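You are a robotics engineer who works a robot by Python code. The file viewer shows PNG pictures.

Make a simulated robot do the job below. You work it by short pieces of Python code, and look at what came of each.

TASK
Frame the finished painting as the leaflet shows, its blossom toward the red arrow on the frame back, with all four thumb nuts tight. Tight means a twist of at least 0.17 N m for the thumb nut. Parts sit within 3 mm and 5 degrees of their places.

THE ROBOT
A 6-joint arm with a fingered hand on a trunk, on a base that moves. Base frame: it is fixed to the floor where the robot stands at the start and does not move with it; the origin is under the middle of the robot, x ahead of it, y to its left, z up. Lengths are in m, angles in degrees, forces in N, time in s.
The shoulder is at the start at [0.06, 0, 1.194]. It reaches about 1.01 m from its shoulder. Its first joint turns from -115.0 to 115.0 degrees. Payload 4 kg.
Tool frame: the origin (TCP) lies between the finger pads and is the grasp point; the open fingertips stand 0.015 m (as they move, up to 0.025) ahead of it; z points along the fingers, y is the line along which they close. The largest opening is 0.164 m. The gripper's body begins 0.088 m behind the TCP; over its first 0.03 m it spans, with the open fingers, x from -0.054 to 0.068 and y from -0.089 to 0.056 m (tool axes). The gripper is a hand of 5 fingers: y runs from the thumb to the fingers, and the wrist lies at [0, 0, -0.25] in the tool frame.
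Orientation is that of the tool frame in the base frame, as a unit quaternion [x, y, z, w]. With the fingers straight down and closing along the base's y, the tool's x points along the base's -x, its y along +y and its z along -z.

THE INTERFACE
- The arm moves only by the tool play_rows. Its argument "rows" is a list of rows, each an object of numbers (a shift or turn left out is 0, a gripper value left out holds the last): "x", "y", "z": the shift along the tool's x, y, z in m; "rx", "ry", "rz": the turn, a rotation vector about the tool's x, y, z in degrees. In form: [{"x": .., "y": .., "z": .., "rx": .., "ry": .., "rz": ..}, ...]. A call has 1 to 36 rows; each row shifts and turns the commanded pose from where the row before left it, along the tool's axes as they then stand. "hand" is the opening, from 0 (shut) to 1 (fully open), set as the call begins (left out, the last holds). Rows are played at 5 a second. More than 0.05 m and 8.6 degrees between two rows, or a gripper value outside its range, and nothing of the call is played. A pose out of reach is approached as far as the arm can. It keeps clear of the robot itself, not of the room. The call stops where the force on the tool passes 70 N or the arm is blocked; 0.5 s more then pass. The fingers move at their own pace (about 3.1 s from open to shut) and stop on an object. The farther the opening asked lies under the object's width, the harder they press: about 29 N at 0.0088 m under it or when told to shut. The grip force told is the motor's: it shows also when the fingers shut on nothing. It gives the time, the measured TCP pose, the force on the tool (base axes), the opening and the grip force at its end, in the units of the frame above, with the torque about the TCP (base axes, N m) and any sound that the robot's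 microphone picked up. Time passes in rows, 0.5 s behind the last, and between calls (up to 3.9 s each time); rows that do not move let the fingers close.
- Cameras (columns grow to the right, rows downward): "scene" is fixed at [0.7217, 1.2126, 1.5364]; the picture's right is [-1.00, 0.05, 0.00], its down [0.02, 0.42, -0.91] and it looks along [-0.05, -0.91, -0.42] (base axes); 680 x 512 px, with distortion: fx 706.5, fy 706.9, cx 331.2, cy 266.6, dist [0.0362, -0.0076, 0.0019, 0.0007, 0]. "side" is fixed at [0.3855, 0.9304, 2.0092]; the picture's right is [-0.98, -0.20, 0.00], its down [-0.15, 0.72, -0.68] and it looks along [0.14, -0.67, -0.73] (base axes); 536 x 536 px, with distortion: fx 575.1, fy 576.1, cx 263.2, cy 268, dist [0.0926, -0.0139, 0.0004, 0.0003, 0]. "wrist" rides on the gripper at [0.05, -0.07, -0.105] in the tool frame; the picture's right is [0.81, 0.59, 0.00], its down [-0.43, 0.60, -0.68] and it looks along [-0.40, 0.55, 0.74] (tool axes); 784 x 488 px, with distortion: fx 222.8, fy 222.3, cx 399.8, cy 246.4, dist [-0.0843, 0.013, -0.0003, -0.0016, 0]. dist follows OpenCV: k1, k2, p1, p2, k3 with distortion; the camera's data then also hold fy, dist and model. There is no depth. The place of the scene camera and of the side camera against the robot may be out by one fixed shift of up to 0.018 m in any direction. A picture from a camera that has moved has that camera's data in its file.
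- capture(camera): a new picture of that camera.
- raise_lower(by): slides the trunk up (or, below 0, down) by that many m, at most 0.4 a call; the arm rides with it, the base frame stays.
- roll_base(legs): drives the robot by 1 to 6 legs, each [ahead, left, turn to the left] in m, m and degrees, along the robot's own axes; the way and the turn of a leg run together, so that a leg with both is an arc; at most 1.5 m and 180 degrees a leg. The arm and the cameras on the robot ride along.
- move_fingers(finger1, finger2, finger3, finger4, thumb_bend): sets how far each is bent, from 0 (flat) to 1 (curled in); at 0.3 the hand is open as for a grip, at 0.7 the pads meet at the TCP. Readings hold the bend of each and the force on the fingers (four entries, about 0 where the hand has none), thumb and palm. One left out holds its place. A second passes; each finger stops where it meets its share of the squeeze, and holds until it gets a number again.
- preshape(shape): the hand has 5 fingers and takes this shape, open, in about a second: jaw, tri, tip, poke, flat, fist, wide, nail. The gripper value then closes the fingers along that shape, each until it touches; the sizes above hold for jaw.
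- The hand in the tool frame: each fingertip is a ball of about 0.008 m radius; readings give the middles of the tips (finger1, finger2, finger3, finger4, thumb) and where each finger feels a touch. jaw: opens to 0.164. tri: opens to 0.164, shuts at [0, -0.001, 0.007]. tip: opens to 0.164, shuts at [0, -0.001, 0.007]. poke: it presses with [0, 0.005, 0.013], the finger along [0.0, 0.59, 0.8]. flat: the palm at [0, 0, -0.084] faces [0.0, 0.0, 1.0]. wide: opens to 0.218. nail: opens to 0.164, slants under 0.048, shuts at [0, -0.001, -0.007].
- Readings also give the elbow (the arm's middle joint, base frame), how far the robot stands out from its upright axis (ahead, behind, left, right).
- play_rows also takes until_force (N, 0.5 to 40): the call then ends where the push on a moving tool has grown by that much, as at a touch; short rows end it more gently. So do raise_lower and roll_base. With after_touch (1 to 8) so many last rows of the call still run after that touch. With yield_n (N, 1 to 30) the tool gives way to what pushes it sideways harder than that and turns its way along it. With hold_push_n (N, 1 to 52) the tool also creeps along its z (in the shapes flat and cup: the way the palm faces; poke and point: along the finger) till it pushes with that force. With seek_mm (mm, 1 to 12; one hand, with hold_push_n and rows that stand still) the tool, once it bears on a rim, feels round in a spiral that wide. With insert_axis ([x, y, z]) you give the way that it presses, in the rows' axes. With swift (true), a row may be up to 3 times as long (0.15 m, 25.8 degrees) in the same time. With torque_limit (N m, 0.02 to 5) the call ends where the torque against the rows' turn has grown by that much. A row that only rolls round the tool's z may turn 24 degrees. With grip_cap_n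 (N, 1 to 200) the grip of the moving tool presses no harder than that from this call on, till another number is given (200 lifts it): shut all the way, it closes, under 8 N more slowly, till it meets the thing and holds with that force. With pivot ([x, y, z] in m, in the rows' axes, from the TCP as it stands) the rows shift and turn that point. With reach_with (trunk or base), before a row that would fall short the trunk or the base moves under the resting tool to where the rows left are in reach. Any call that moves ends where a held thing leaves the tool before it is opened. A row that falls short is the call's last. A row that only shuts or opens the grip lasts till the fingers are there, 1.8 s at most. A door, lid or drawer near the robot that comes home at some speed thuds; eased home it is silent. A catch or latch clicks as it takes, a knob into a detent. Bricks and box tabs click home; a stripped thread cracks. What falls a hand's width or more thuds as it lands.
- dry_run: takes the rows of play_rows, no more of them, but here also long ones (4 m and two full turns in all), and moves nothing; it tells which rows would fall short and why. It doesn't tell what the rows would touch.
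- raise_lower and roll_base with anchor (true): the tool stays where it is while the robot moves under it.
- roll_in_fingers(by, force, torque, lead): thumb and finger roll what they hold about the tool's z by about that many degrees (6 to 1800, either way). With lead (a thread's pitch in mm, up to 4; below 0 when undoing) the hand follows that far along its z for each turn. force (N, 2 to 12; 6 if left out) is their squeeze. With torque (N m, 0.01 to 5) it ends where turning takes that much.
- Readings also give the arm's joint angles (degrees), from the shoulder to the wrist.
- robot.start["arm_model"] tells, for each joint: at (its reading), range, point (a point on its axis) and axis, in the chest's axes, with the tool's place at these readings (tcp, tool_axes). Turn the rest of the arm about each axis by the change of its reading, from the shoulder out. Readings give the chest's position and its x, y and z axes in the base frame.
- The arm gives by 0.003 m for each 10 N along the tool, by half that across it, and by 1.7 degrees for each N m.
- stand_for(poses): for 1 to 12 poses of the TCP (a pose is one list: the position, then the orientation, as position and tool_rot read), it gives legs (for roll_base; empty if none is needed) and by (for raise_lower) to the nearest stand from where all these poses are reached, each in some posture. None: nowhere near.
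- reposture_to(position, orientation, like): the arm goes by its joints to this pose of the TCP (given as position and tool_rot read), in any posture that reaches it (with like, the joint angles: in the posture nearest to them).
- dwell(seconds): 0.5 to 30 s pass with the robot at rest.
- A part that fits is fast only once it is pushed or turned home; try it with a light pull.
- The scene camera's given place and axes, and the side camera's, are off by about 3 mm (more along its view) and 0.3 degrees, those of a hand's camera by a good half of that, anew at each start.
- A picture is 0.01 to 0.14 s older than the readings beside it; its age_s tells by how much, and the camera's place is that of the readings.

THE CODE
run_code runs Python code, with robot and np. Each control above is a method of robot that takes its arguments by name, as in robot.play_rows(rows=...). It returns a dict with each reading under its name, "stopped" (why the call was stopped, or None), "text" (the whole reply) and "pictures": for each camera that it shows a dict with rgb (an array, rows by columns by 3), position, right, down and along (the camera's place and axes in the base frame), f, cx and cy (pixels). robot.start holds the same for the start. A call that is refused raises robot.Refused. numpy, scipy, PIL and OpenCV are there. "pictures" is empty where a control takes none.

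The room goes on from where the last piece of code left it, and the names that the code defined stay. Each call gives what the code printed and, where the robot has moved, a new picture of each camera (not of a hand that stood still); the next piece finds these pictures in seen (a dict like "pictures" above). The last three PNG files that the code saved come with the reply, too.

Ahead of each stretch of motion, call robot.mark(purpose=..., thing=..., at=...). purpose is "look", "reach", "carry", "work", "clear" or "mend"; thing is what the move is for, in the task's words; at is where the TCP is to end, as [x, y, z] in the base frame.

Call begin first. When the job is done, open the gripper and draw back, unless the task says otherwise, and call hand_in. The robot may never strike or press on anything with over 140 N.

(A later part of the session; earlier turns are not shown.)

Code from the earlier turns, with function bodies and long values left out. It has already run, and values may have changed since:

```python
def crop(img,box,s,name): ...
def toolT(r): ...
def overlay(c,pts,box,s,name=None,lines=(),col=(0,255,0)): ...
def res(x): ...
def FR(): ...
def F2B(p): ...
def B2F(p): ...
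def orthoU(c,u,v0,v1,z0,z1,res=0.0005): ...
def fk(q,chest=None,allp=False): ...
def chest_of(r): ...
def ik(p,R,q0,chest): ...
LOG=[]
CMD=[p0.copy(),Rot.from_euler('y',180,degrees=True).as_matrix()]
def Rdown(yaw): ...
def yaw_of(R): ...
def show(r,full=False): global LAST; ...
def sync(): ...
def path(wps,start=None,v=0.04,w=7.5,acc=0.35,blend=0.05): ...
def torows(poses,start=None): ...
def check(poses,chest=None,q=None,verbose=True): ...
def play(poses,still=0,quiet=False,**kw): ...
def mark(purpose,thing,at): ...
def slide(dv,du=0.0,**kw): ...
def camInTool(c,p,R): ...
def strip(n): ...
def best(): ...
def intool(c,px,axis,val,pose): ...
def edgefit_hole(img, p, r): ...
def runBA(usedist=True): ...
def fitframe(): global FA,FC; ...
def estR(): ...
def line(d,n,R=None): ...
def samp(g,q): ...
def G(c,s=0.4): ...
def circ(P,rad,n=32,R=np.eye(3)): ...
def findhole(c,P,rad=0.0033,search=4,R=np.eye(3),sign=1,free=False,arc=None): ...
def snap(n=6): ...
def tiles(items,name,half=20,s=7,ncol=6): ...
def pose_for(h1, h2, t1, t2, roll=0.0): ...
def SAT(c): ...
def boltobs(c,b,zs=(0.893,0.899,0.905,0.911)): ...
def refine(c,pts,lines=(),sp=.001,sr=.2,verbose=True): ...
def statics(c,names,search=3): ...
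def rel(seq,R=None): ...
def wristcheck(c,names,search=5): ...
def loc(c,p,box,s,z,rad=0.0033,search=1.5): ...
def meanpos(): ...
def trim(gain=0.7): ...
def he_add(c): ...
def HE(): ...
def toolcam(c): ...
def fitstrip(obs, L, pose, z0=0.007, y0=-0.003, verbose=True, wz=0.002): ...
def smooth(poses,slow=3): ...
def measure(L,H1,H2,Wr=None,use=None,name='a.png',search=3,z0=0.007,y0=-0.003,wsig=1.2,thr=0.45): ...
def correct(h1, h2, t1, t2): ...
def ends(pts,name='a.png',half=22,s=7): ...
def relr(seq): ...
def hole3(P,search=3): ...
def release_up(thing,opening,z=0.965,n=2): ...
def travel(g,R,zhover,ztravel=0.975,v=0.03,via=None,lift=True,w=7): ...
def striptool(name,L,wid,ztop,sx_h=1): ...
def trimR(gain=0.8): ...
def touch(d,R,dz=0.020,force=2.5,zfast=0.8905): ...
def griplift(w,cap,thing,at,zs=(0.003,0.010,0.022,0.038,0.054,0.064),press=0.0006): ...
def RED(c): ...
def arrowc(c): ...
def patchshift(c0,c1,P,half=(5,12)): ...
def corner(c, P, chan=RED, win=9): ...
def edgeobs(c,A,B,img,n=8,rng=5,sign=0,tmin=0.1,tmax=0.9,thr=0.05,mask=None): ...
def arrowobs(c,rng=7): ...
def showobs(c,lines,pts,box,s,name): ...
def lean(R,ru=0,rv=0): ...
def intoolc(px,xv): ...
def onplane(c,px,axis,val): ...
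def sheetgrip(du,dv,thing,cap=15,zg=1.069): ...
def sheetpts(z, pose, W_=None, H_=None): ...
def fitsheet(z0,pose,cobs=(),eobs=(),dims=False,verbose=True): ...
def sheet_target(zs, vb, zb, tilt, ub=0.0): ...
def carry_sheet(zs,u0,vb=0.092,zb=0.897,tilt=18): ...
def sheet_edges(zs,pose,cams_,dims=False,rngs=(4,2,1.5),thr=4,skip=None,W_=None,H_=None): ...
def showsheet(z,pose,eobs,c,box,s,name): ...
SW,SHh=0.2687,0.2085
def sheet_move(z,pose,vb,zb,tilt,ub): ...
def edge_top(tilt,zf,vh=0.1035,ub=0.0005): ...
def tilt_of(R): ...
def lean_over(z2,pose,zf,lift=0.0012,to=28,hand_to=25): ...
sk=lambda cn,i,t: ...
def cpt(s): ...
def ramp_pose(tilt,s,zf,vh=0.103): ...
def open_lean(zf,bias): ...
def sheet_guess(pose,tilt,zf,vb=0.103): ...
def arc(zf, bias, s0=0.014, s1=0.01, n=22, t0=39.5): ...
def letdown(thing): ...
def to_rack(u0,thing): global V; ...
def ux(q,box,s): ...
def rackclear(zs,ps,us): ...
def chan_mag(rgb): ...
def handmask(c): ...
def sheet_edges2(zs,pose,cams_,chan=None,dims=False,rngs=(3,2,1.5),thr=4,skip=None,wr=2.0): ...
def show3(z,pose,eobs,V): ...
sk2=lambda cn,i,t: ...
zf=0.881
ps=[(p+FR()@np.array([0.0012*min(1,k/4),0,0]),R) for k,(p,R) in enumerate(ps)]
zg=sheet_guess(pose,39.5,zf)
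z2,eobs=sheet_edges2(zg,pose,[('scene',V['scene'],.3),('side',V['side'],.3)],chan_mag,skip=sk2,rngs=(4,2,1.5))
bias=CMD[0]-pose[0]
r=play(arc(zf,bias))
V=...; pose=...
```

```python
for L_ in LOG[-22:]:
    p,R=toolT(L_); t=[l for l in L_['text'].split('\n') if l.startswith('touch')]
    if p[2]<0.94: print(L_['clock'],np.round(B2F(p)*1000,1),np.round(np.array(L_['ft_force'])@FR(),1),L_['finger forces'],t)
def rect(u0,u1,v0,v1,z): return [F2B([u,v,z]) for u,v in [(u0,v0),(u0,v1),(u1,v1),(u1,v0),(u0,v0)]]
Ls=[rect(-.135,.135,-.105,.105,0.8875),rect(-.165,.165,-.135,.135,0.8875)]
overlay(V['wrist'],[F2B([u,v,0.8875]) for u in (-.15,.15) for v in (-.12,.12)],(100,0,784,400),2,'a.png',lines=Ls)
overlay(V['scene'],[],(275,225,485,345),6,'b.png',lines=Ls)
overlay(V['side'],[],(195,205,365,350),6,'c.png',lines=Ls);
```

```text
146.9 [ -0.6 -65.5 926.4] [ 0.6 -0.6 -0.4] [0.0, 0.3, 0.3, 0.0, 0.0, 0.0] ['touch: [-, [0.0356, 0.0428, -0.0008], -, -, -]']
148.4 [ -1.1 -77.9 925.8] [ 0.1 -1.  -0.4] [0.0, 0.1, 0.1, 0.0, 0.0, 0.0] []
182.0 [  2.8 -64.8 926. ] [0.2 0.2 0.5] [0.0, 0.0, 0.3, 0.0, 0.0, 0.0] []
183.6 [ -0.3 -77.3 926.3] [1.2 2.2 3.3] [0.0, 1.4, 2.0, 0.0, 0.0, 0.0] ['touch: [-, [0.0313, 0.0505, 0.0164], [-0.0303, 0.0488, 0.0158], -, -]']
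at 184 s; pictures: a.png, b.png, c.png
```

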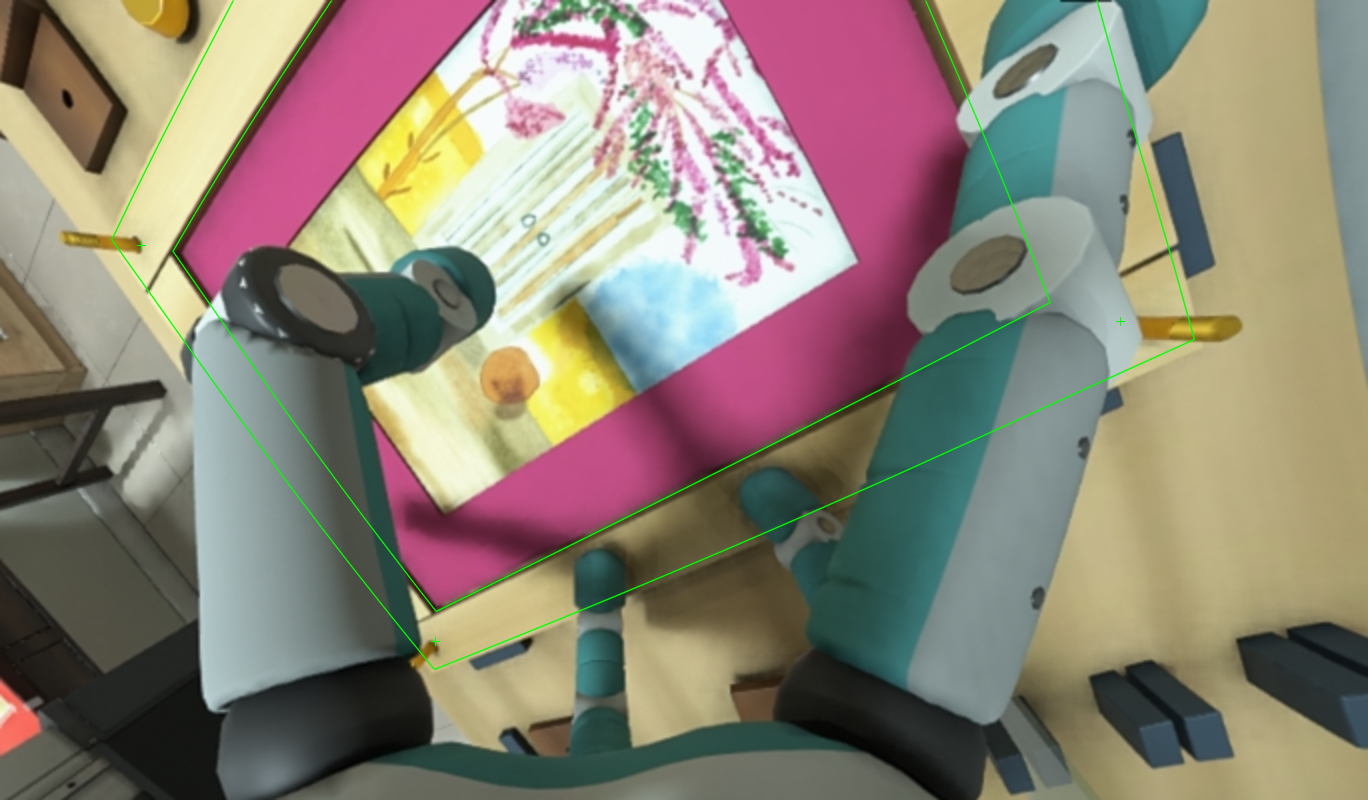

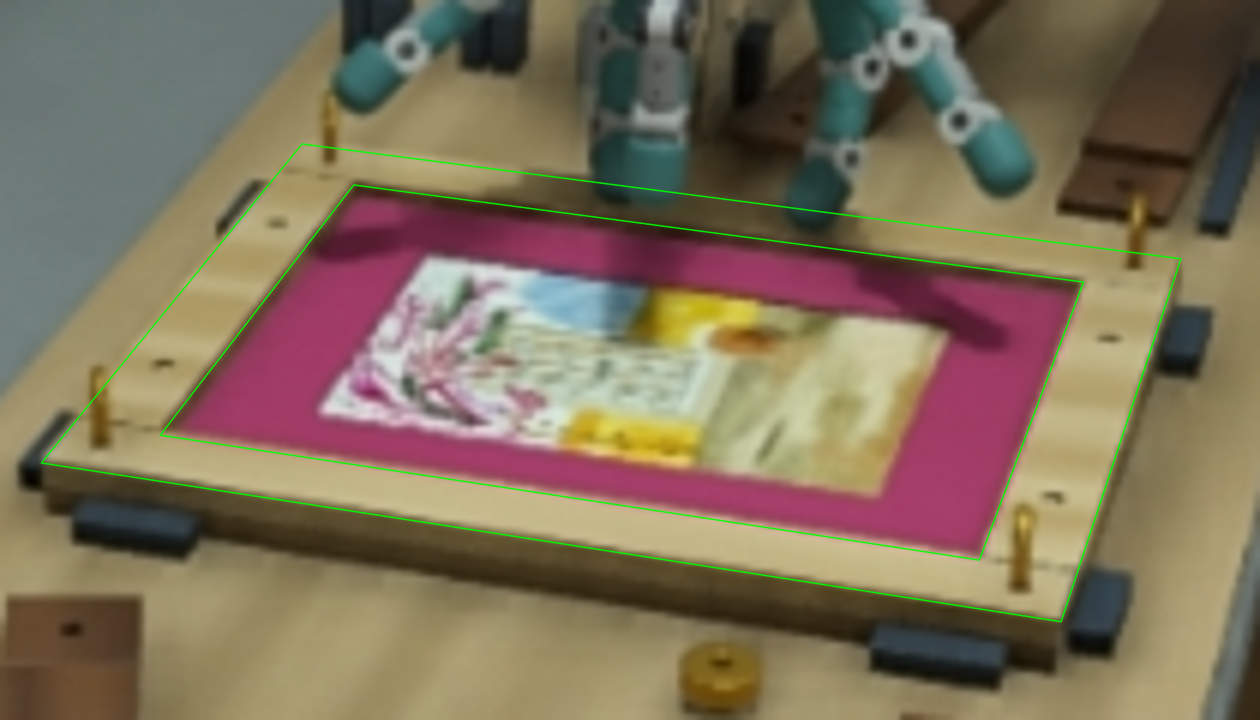

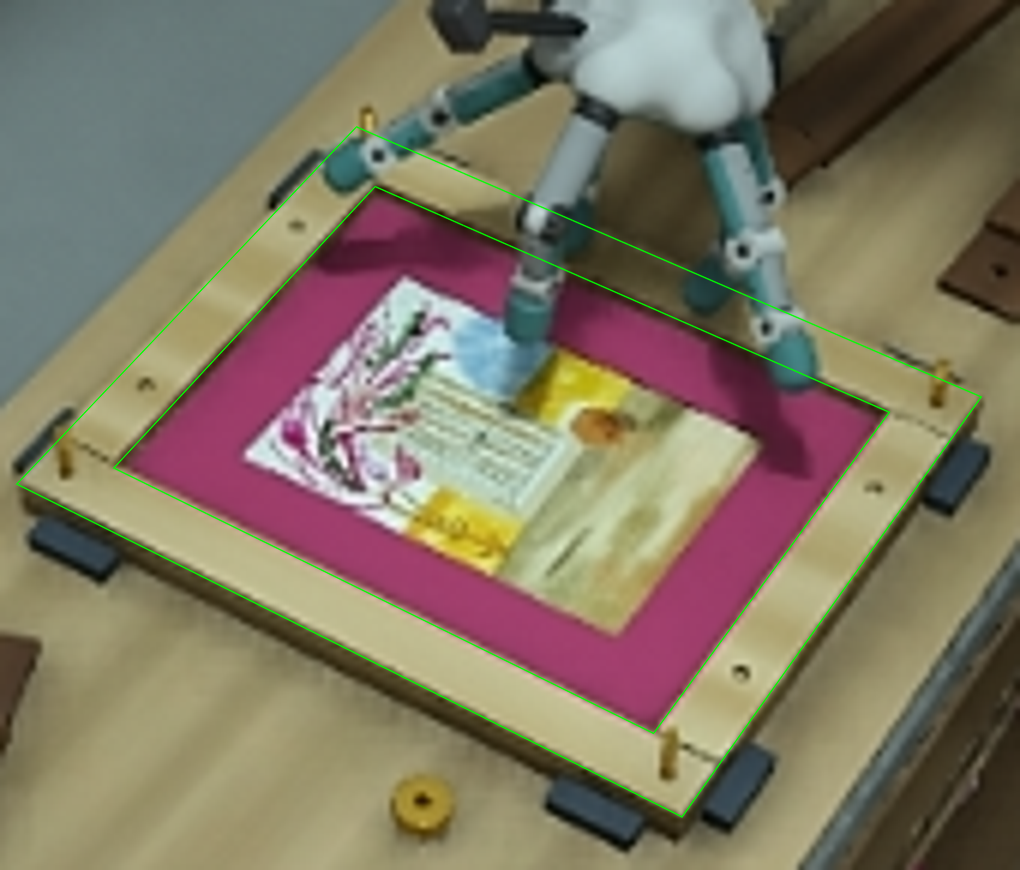

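```python
Tc,zt=to_rack(0.029,'cream mat')
print(zt)
crop(V['side']['rgb'],(270,60,400,240),6,'b.png')
```

```text
ik: maxerr 0.000 min [ 18.  26.   0.  94.   0.  33. -26.] max [ 46.  52.   0. 109.  45.  50.  47.] step [3. 4. 0. 2. 6. 2. 8.] n 23
tip clearance 0.029
t 188.6 stop None | F-frame [  27.8 -360.6 1103. ] yaw -0.17 z [-0.0021  0.0039 -1.    ] | err [-1.2  0.9 -2. ] [ 0.22  0.12 -0.17] 
   f [-0.7 -0.2 -0.2] tq [-0.034 -0.024 -0.02 ] w 0.0248 g 0.1 ff [0.0, 0.0, 0.1, 0.0, 0.0, 0.0] q [46.3, 37.3, 0.0, 93.7, 0.3, 49.1, -25.7]
   > joints allow a turn about the tool's z of: [190.0, -140.0]
0.027474758947183098
at 189 s; pictures: scene, wrist, side, a.png, b.png
```

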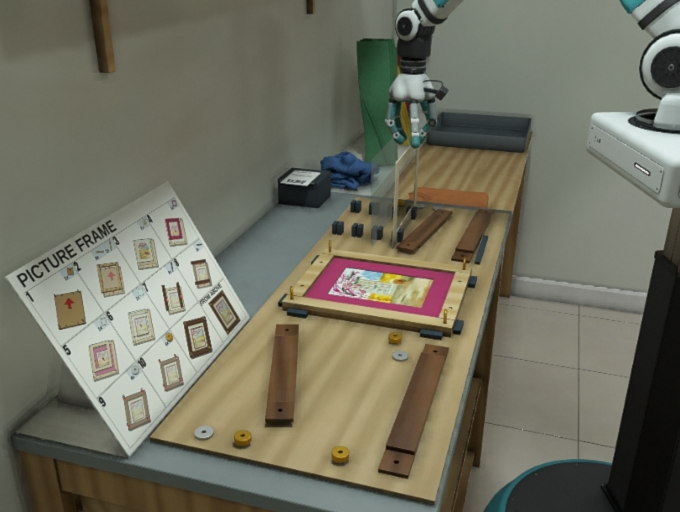

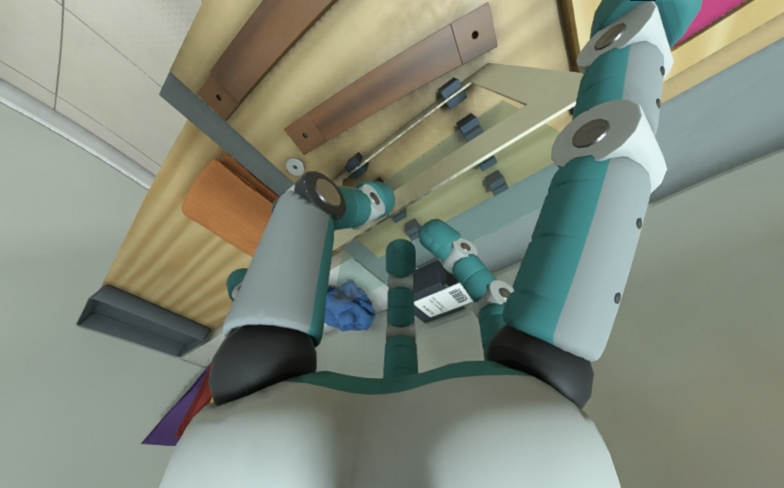

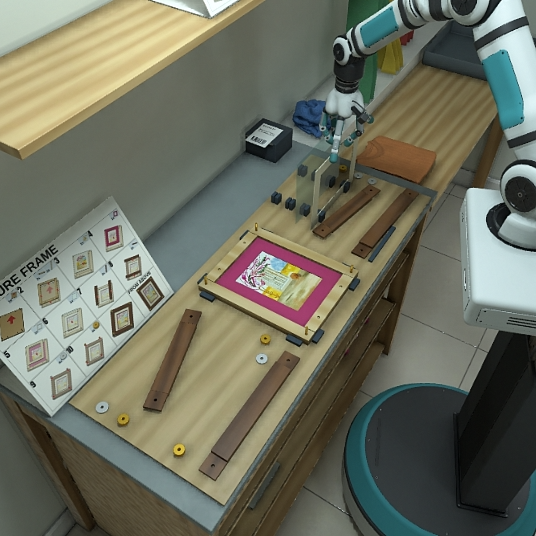

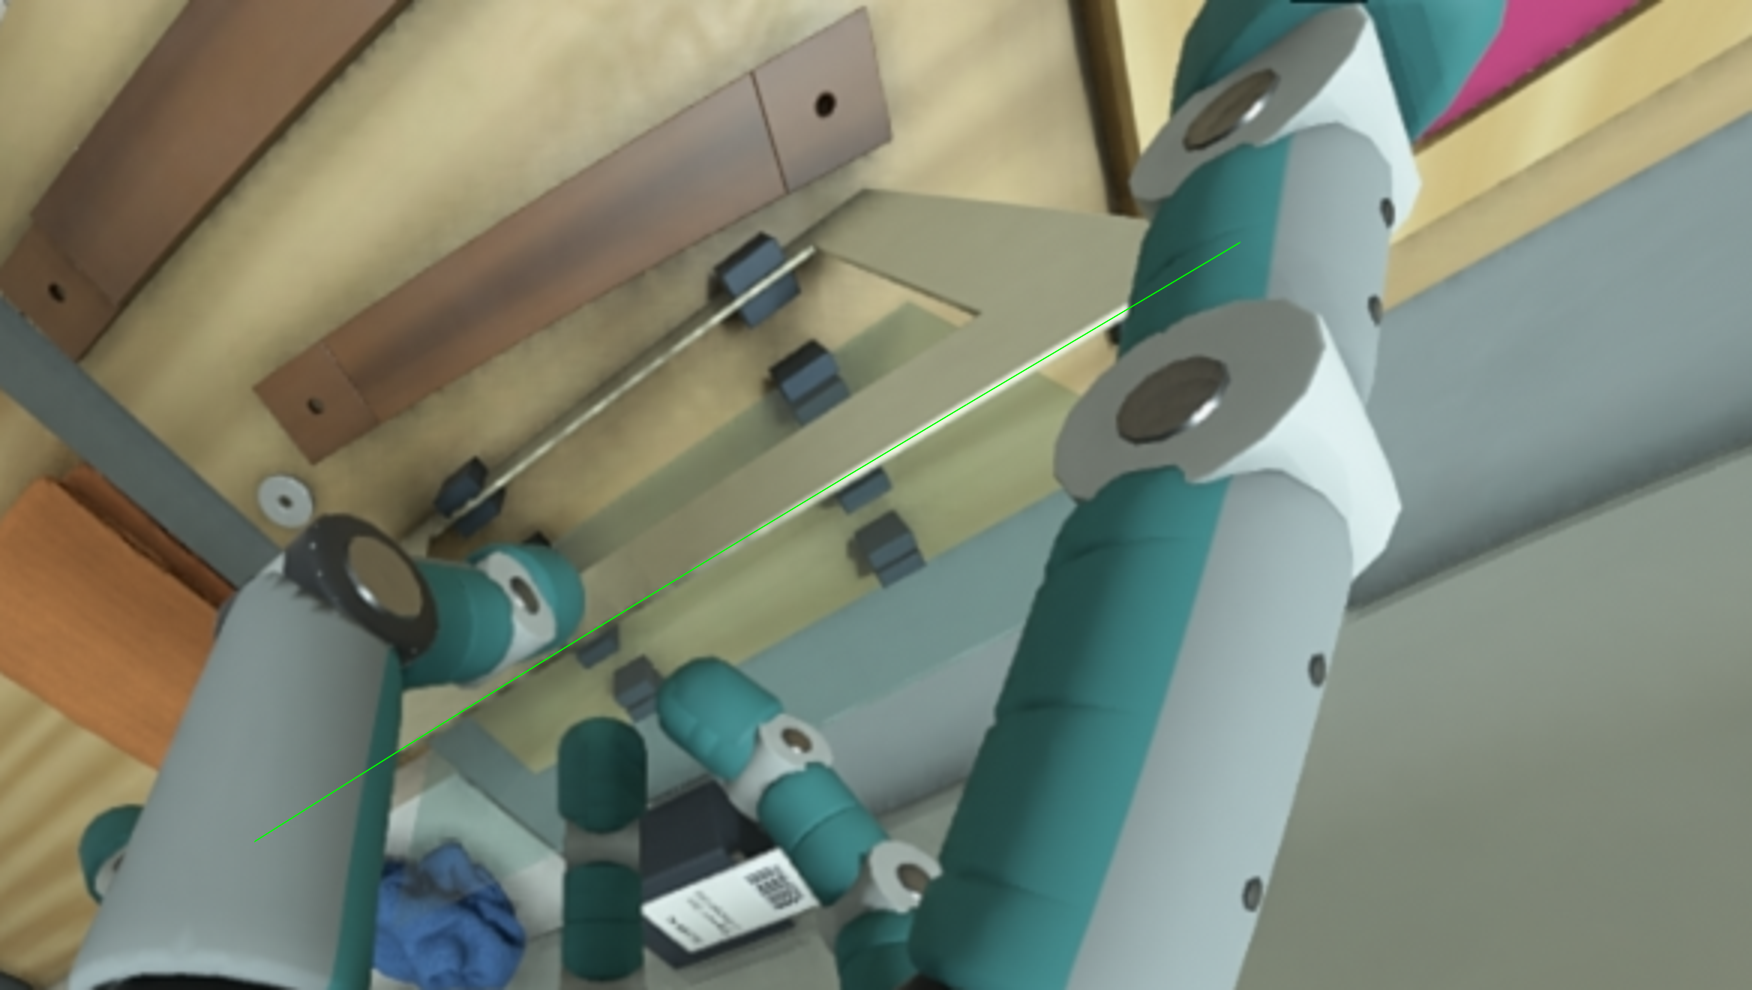

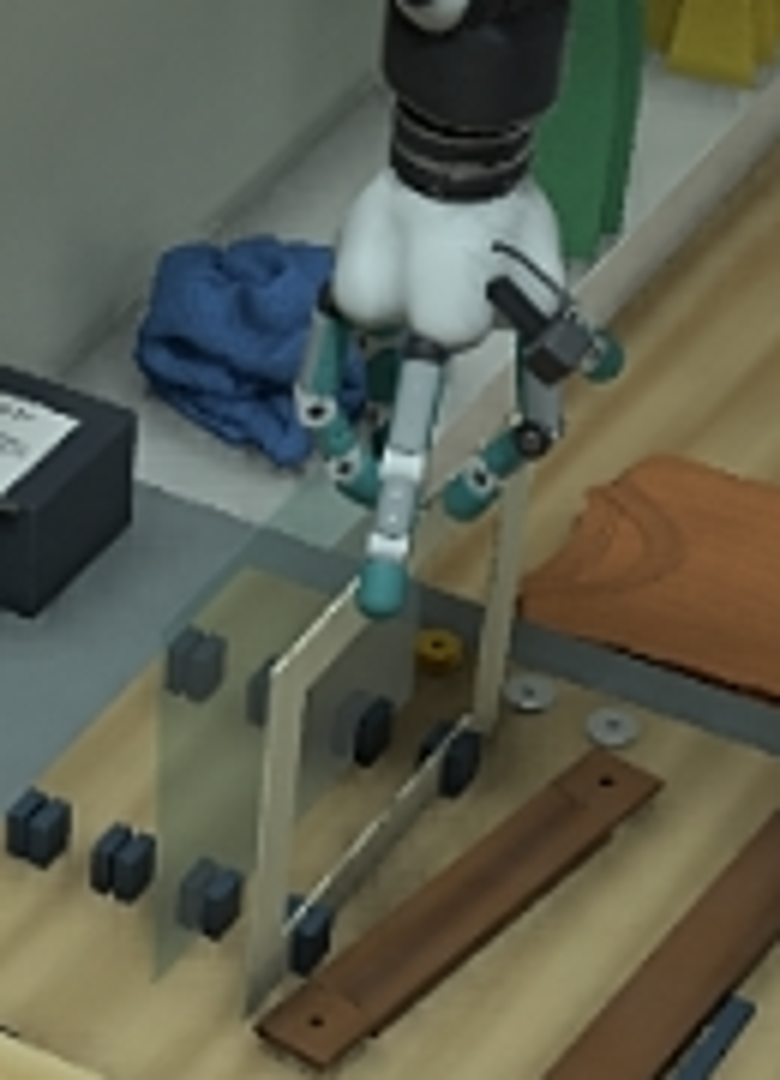

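```python
VR_cream=V
ok=sheetgrip(0.2,-0.5,'cream mat')
V=snap(); pose=(meanpos(),estR())
z0=np.array([0,-.001,-.006,np.radians(6.3),np.radians(2.5),np.radians(1),SW,SHh])
P=sheetpts(z0,pose)
bs=(350,60,490,260); bd=(290,70,400,240)
overlay(V['scene'],[],bs,5,'a.png',lines=[list(P)+[P[0]]])
overlay(V['side'],[],bd,6,'b.png',lines=[list(P)+[P[0]]])
overlay(V['wrist'],[],(200,0,784,330),2,'c.png',lines=[list(P)+[P[0]]]);
```

```text
t 190.5 stop None | F-frame [  29.5 -363.1 1070.6] yaw -0.26 z [-0.0011 -0.0016 -1.    ] | err [ 1.1 -1.3  1.1] [-0.09  0.07 -0.26] 
   f [ 0.5 -1.   0.5] tq [-0.005  0.041  0.04 ] w 0.0248 g 0.1 ff [0.0, 0.1, 0.1, 0.0, 0.0, 0.1] q [46.2, 40.7, 0.0, 93.8, -0.2, 45.4, -25.2]
   > joints allow a turn about the tool's z of: [190.0, -140.0]
t 192.8 stop None | F-frame [  29.4 -363.  1070.6] yaw -0.26 z [-0.0011 -0.0016 -1.    ] | err [ 1.  -1.2  1.1] [-0.09  0.07 -0.26] 
   f [ 0.1 -0.6 -0.3] tq [ 0.016 -0.015  0.03 ] w 0.0002 g 15.1 ff [0.0, 11.8, 12.7, 0.0, 15.2, 0.0] q [46.2, 40.6, 0.0, 93.8, -0.2, 45.3, -25.2]
   > mean force: [-0.11, -0.29, 0.14]
   > touch: [-, [0.003, 0.0039, 0.007], [-0.0038, 0.0028, 0.0069], -, [0.0003, -0.0012, 0.0059]]
   > joints allow a turn about the tool's z of: [190.0, -140.0]
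[[0.0932, -0.0296, 0.0029], [0.0062, 0.0064, 0.0069], [-0.0061, 0.0069, 0.0073], [-0.0939, -0.0299, 0.0026], [-0.0003, -0.0064, 0.0056]]
t 194.7 stop None | F-frame [  27.8 -363.  1126.5] yaw -0.26 z [-0.0011 -0.0016 -1.    ] | err [-0.6 -1.2 -1. ] [-0.09  0.07 -0.26] 
   f [ 0.7  0.5 -0.8] tq [-0.009 -0.004  0.01 ] w 0.0002 g 15.1 ff [0.0, 12.1, 11.9, 0.0, 14.7, 0.0] q [46.1, 35.1, 0.0, 93.6, -0.2, 51.2, -25.2]
   > touch: [-, [0.0022, 0.0038, 0.0071], [-0.0037, 0.004, 0.0065], -, [0.0001, 0.0004, 0.0057]]
   > joints allow a turn about the tool's z of: [190.0, -140.0]
[[0.0893, -0.0292, 0.0052], [0.0062, 0.0064, 0.0069], [-0.0061, 0.0069, 0.0073], [-0.0894, -0.0288, 0.0047], [0.0001, -0.0041, 0.0065]]
at 195 s; pictures: scene, wrist, side, a.png, b.png, c.png
```

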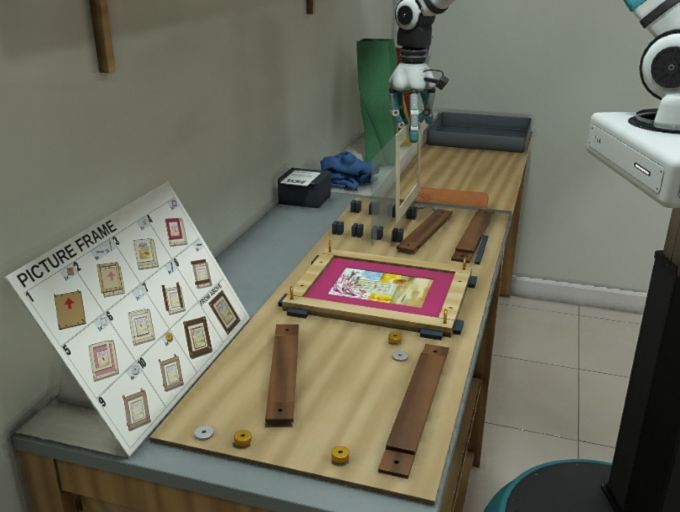

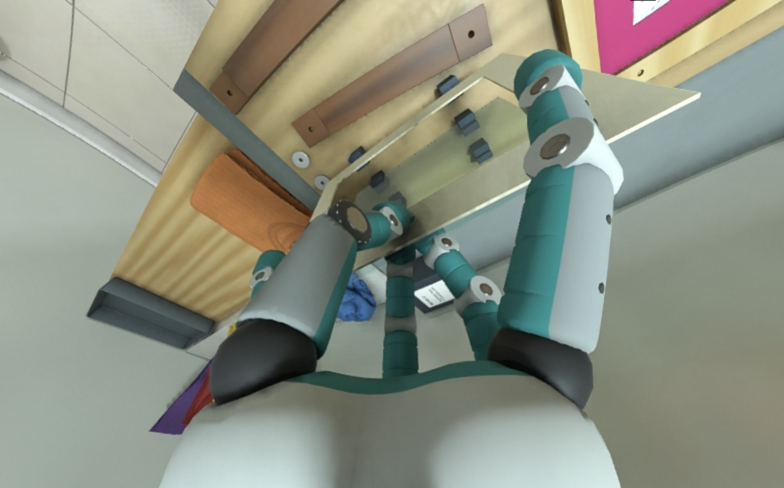

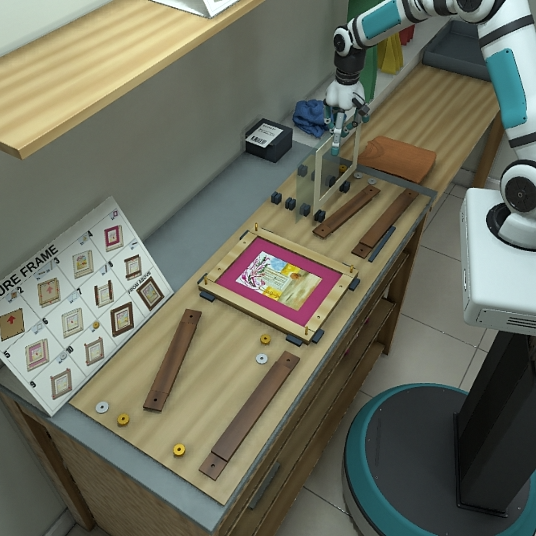

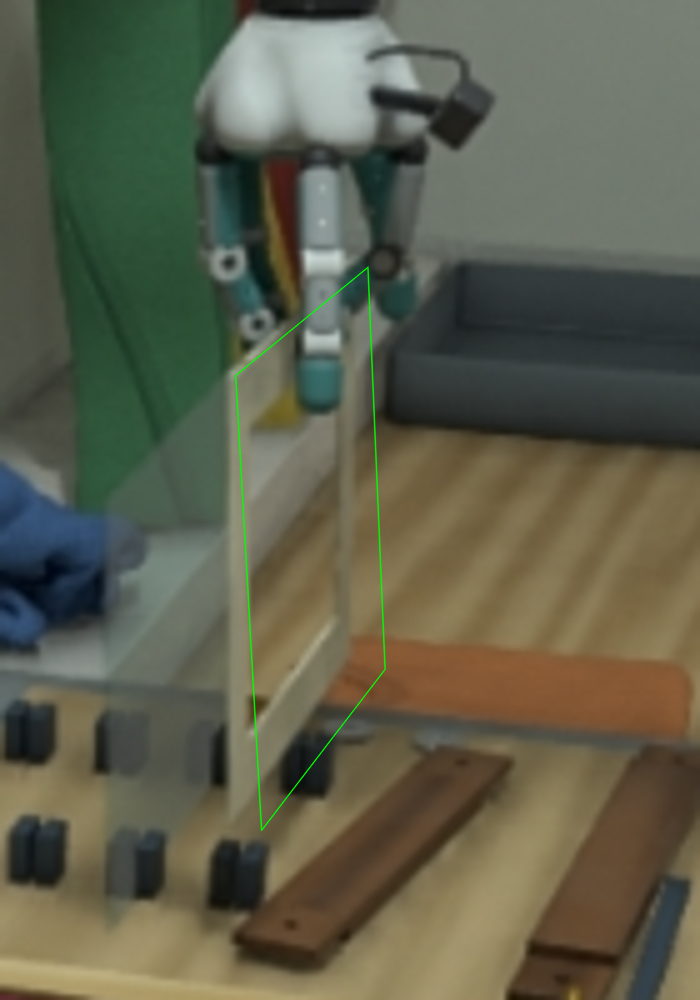

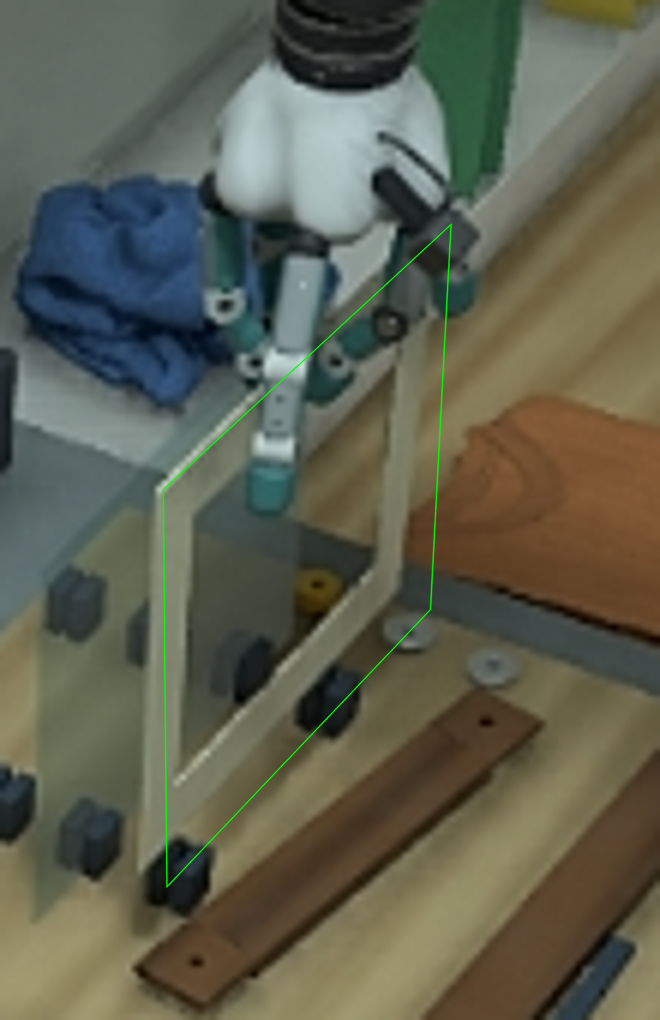

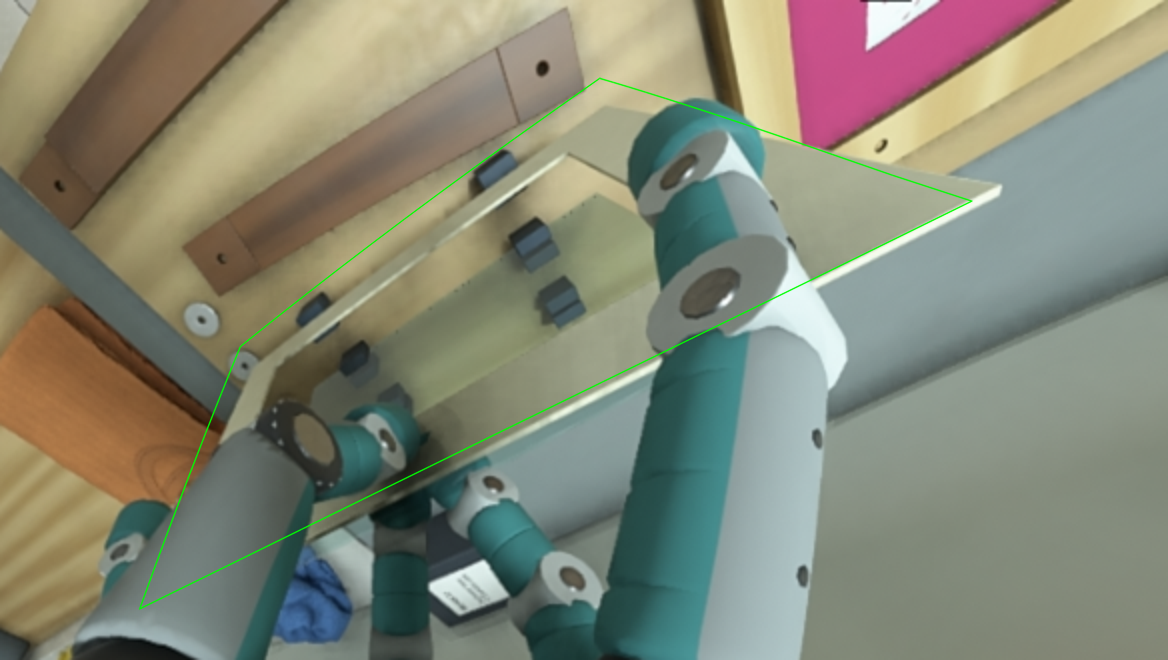

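```python
bw=(200,0,784,330)
cobs=[(V['scene'],0,ux((228,372),bs,5),.7),(V['scene'],3,ux((231,822),bs,5),.7),(V['scene'],2,ux((351,660),bs,5),.7),
      (V['side'],0,ux((157,486),bd,6),.7),(V['side'],3,ux((140,874),bd,6),.7),(V['side'],2,ux((398,603),bd,6),.7),
      (V['wrist'],0,ux((1000,187),bw,2),2),(V['wrist'],3,ux((606,105),bw,2),2)]
zs=fitsheet(np.array([0,-.001,-.007,0,0,0.]),pose,cobs)
trim(); ps=carry_sheet(zs,0.027)
cl=rackclear(zs,ps,[0.08])
if cl>0.015:
    play(ps,still=1); trim(); trimR()
    V=snap(); pose=(meanpos(),estR())
    z2,eobs=sheet_edges2(zs,pose,[('scene',V['scene'],.3),('side',V['side'],.3),('wrist',V['wrist'],1.0)],None)
    show3(z2,pose,eobs,V)
```

```text
sheet in tool [ 2.6  0.8 -8.9] [2.41 1.96 0.29] [] rms 0.84
[[  30.2 -225.3 1139.7]
 [  27.5 -493.9 1131.1]
 [  18.6 -487.2  922.9]
 [  21.3 -218.6  931.5]]
lowest on the way 0.93
ik: maxerr 0.000 min [  9.  27.   0.  94.  -3.  41. -25.] max [ 46.  35.   0. 110.  24.  51.  81.] step [3. 1. 0. 2. 3. 1. 8.] n 34
rack clearance 0.0614 (0, array([ 0.027, -0.218,  1.071]))
t 201.9 stop None | F-frame [  -3.8   31.3 1086.5] yaw -89.56 z [-0.0315  0.2623 -0.9645] | err [-0.9  0.7 -0.6] [-0.36 -0.17  0.05] 
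   f [-0.8  0.5 -0.7] tq [-0.013  0.006  0.05 ] w 0.0002 g 15.2 ff [0.0, 12.8, 12.1, 0.0, 14.1, 0.0] q [11.8, 30.8, 0.0, 109.8, 23.6, 41.4, 79.9]
   > touch: [-, [0.0027, 0.004, 0.0077], [-0.0042, 0.0052, 0.0069], -, [0.0007, -0.0003, 0.006]]
   > joints allow a turn about the tool's z of: [90.0, -250.0]
sheet in tool [ 0.7  4.4 -7. ] [ 3.91  2.6  -0.55] [] rms 1.68
[[ 131.8   26.2 1094.8]
 [-136.8   22.9 1090.3]
 [-134.3   91.3  893.3]
 [ 134.3   94.6  897.8]]
at 202 s; pictures: scene, wrist, side, a.png, b.png, c.png
```

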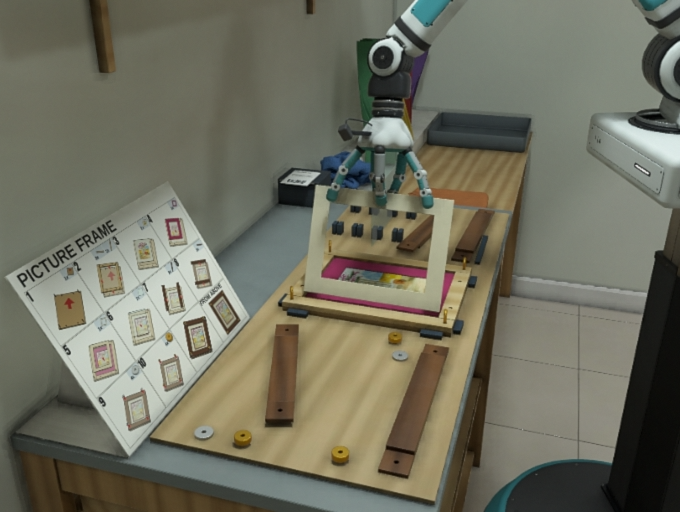

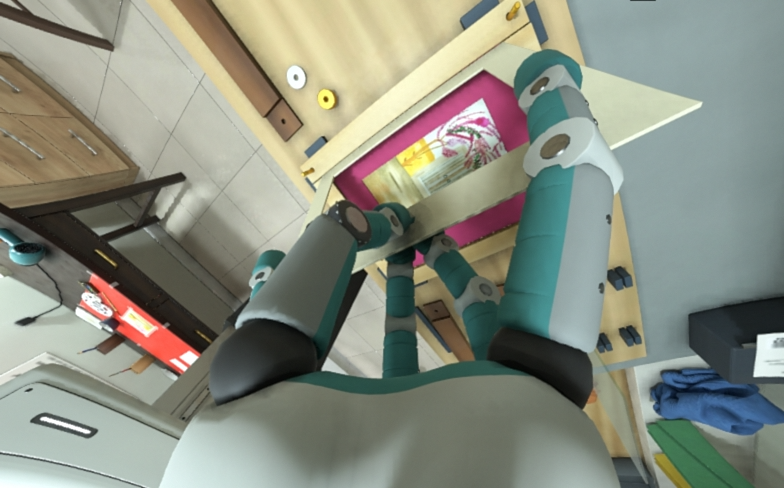

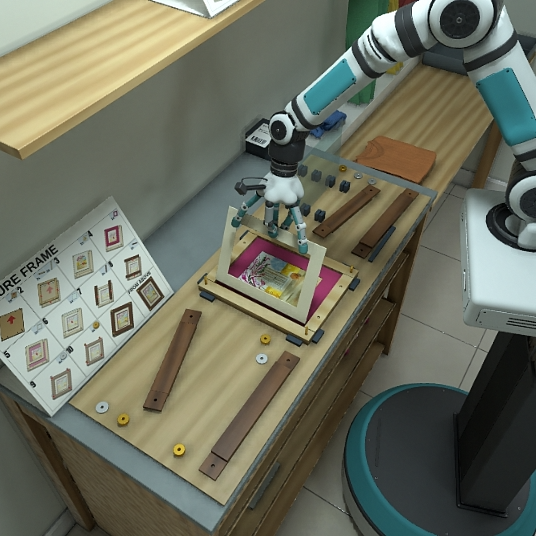

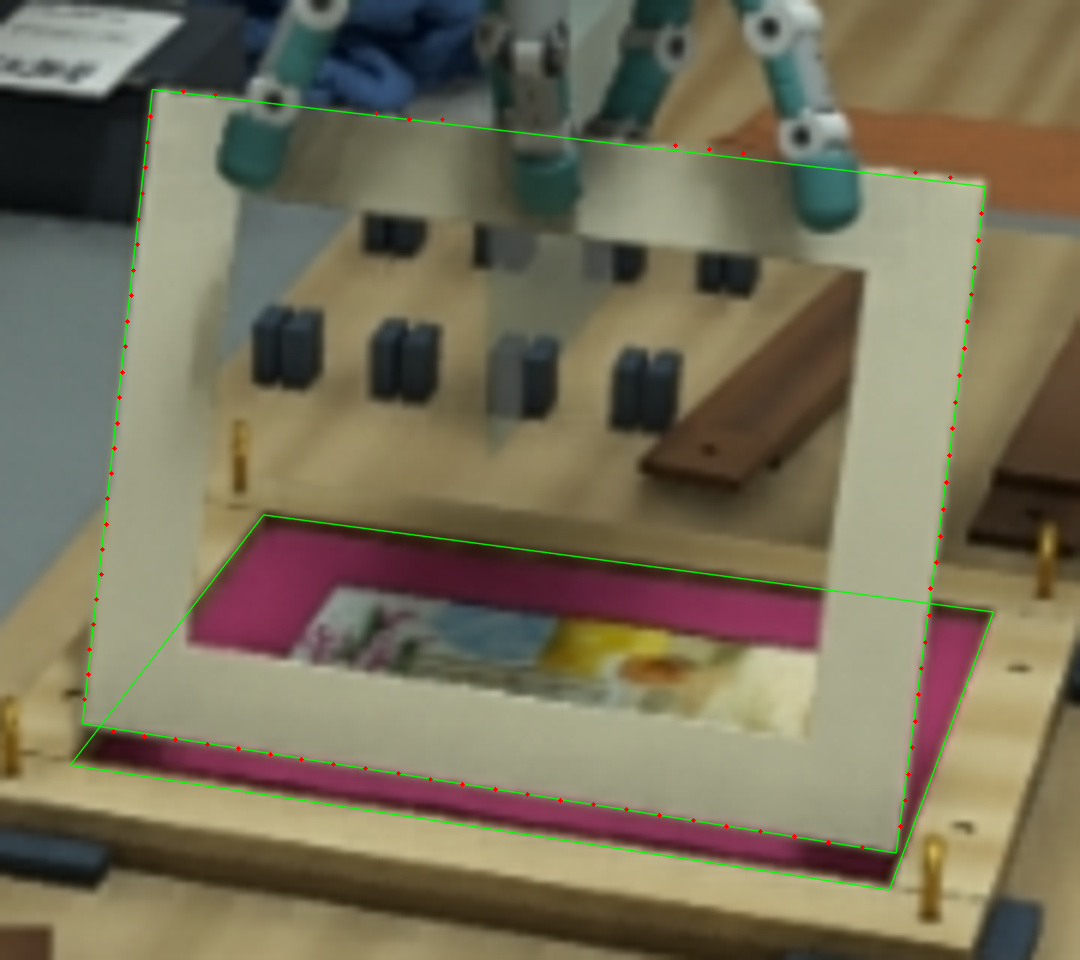

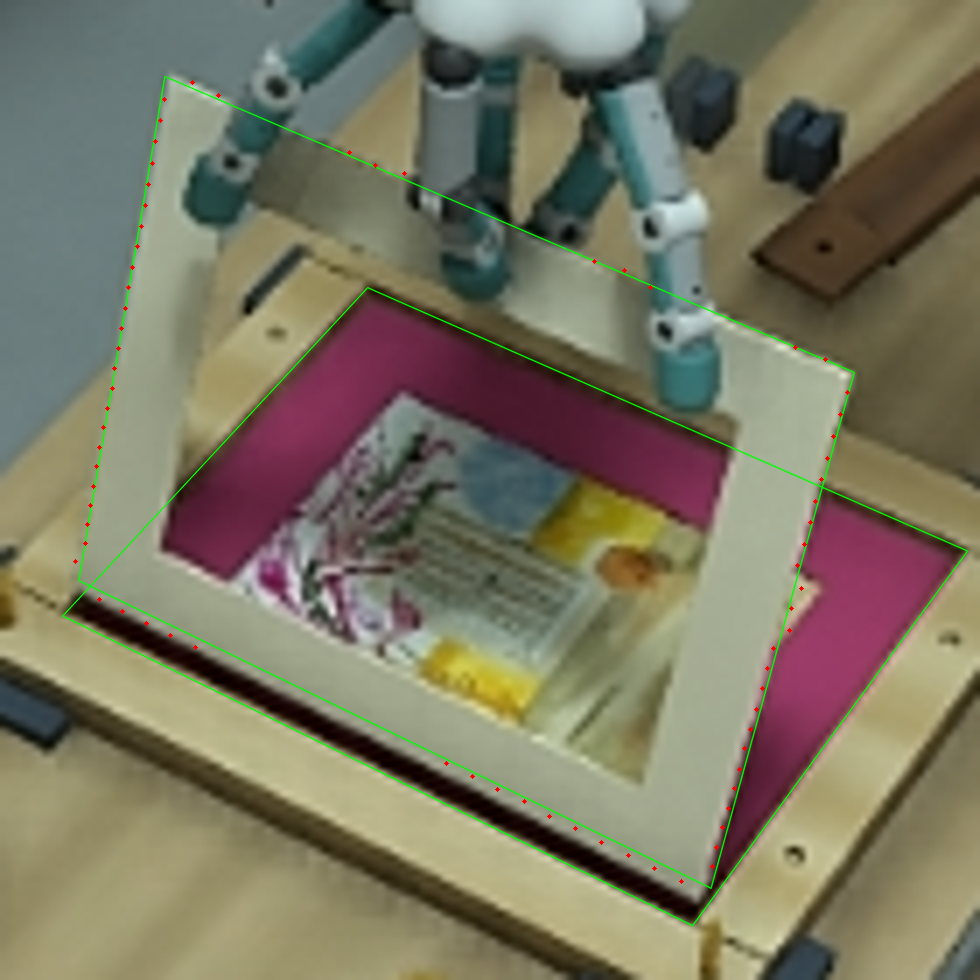

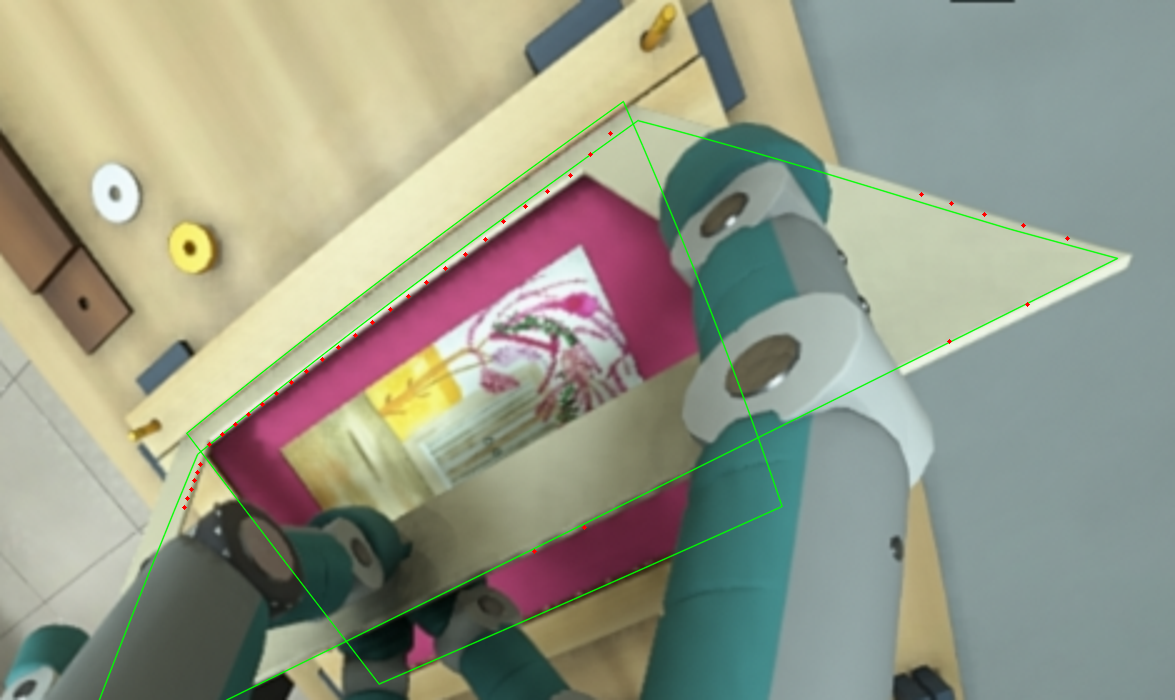

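```python
def chan_cream(rgb):
    f=rgb.astype(np.float32); return np.ascontiguousarray(0.5*(f[...,1]+f[...,2]))
bw2=(250,0,720,280)
cobs=[(V['scene'],0,ux((153,88),(290,170),6),.5),(V['scene'],1,ux((985,181),(290,170),6),.5),(V['scene'],2,ux((897,852),(290,170),6),.5),(V['scene'],3,ux((83,724),(290,170),6),.5),
      (V['side'],0,ux((167,72),(205,195),7),.5),(V['side'],1,ux((854,372),(205,195),7),.5),(V['side'],2,ux((703,903),(205,195),7),.5),(V['side'],3,ux((73,590),(205,195),7),.5),
      (V['wrist'],0,ux((1131,256),bw2,2.5),2),(V['wrist'],3,ux((634,105),bw2,2.5),1.5)]
zc=fitsheet(zs,pose,cobs)
z3,eobs=sheet_edges2(zc,pose,[('scene',V['scene'],.3),('side',V['side'],.3)],chan_cream,rngs=(2,1.5),dims=True)
z2,eobs=sheet_edges2(zc,pose,[('scene',V['scene'],.3),('side',V['side'],.3)],chan_cream,rngs=(2,1.5))
show3(z2,pose,eobs,V)
```

```text
sheet in tool [ 0.2  1.9 -8.6] [5.54 2.32 0.2 ] [] rms 0.88
[[ 131.4   26.6 1095.8]
 [-137.3   26.5 1093.6]
 [-135.8  100.4  898.7]
 [ 132.9  100.6  900.8]]
sheet in tool [ 0.2  3.2 -8.5] [6.47 2.07 0.96] [0.2691 0.2086] rms 0.61
[[ 131.5   23.9 1094.2]
 [-137.5   26.9 1094.4]
 [-136.8  103.9  900.5]
 [ 132.3  101.   900.4]]
sheet in tool [ 0.   3.  -8.4] [6.44 2.11 0.77] [] rms 0.62
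[[ 131.2   24.5 1094.5]
 [-137.5   26.7 1094.1]
 [-136.6  103.6  900.3]
 [ 132.1  101.4  900.7]]
at 202 s; pictures: a.png, b.png, c.png
```

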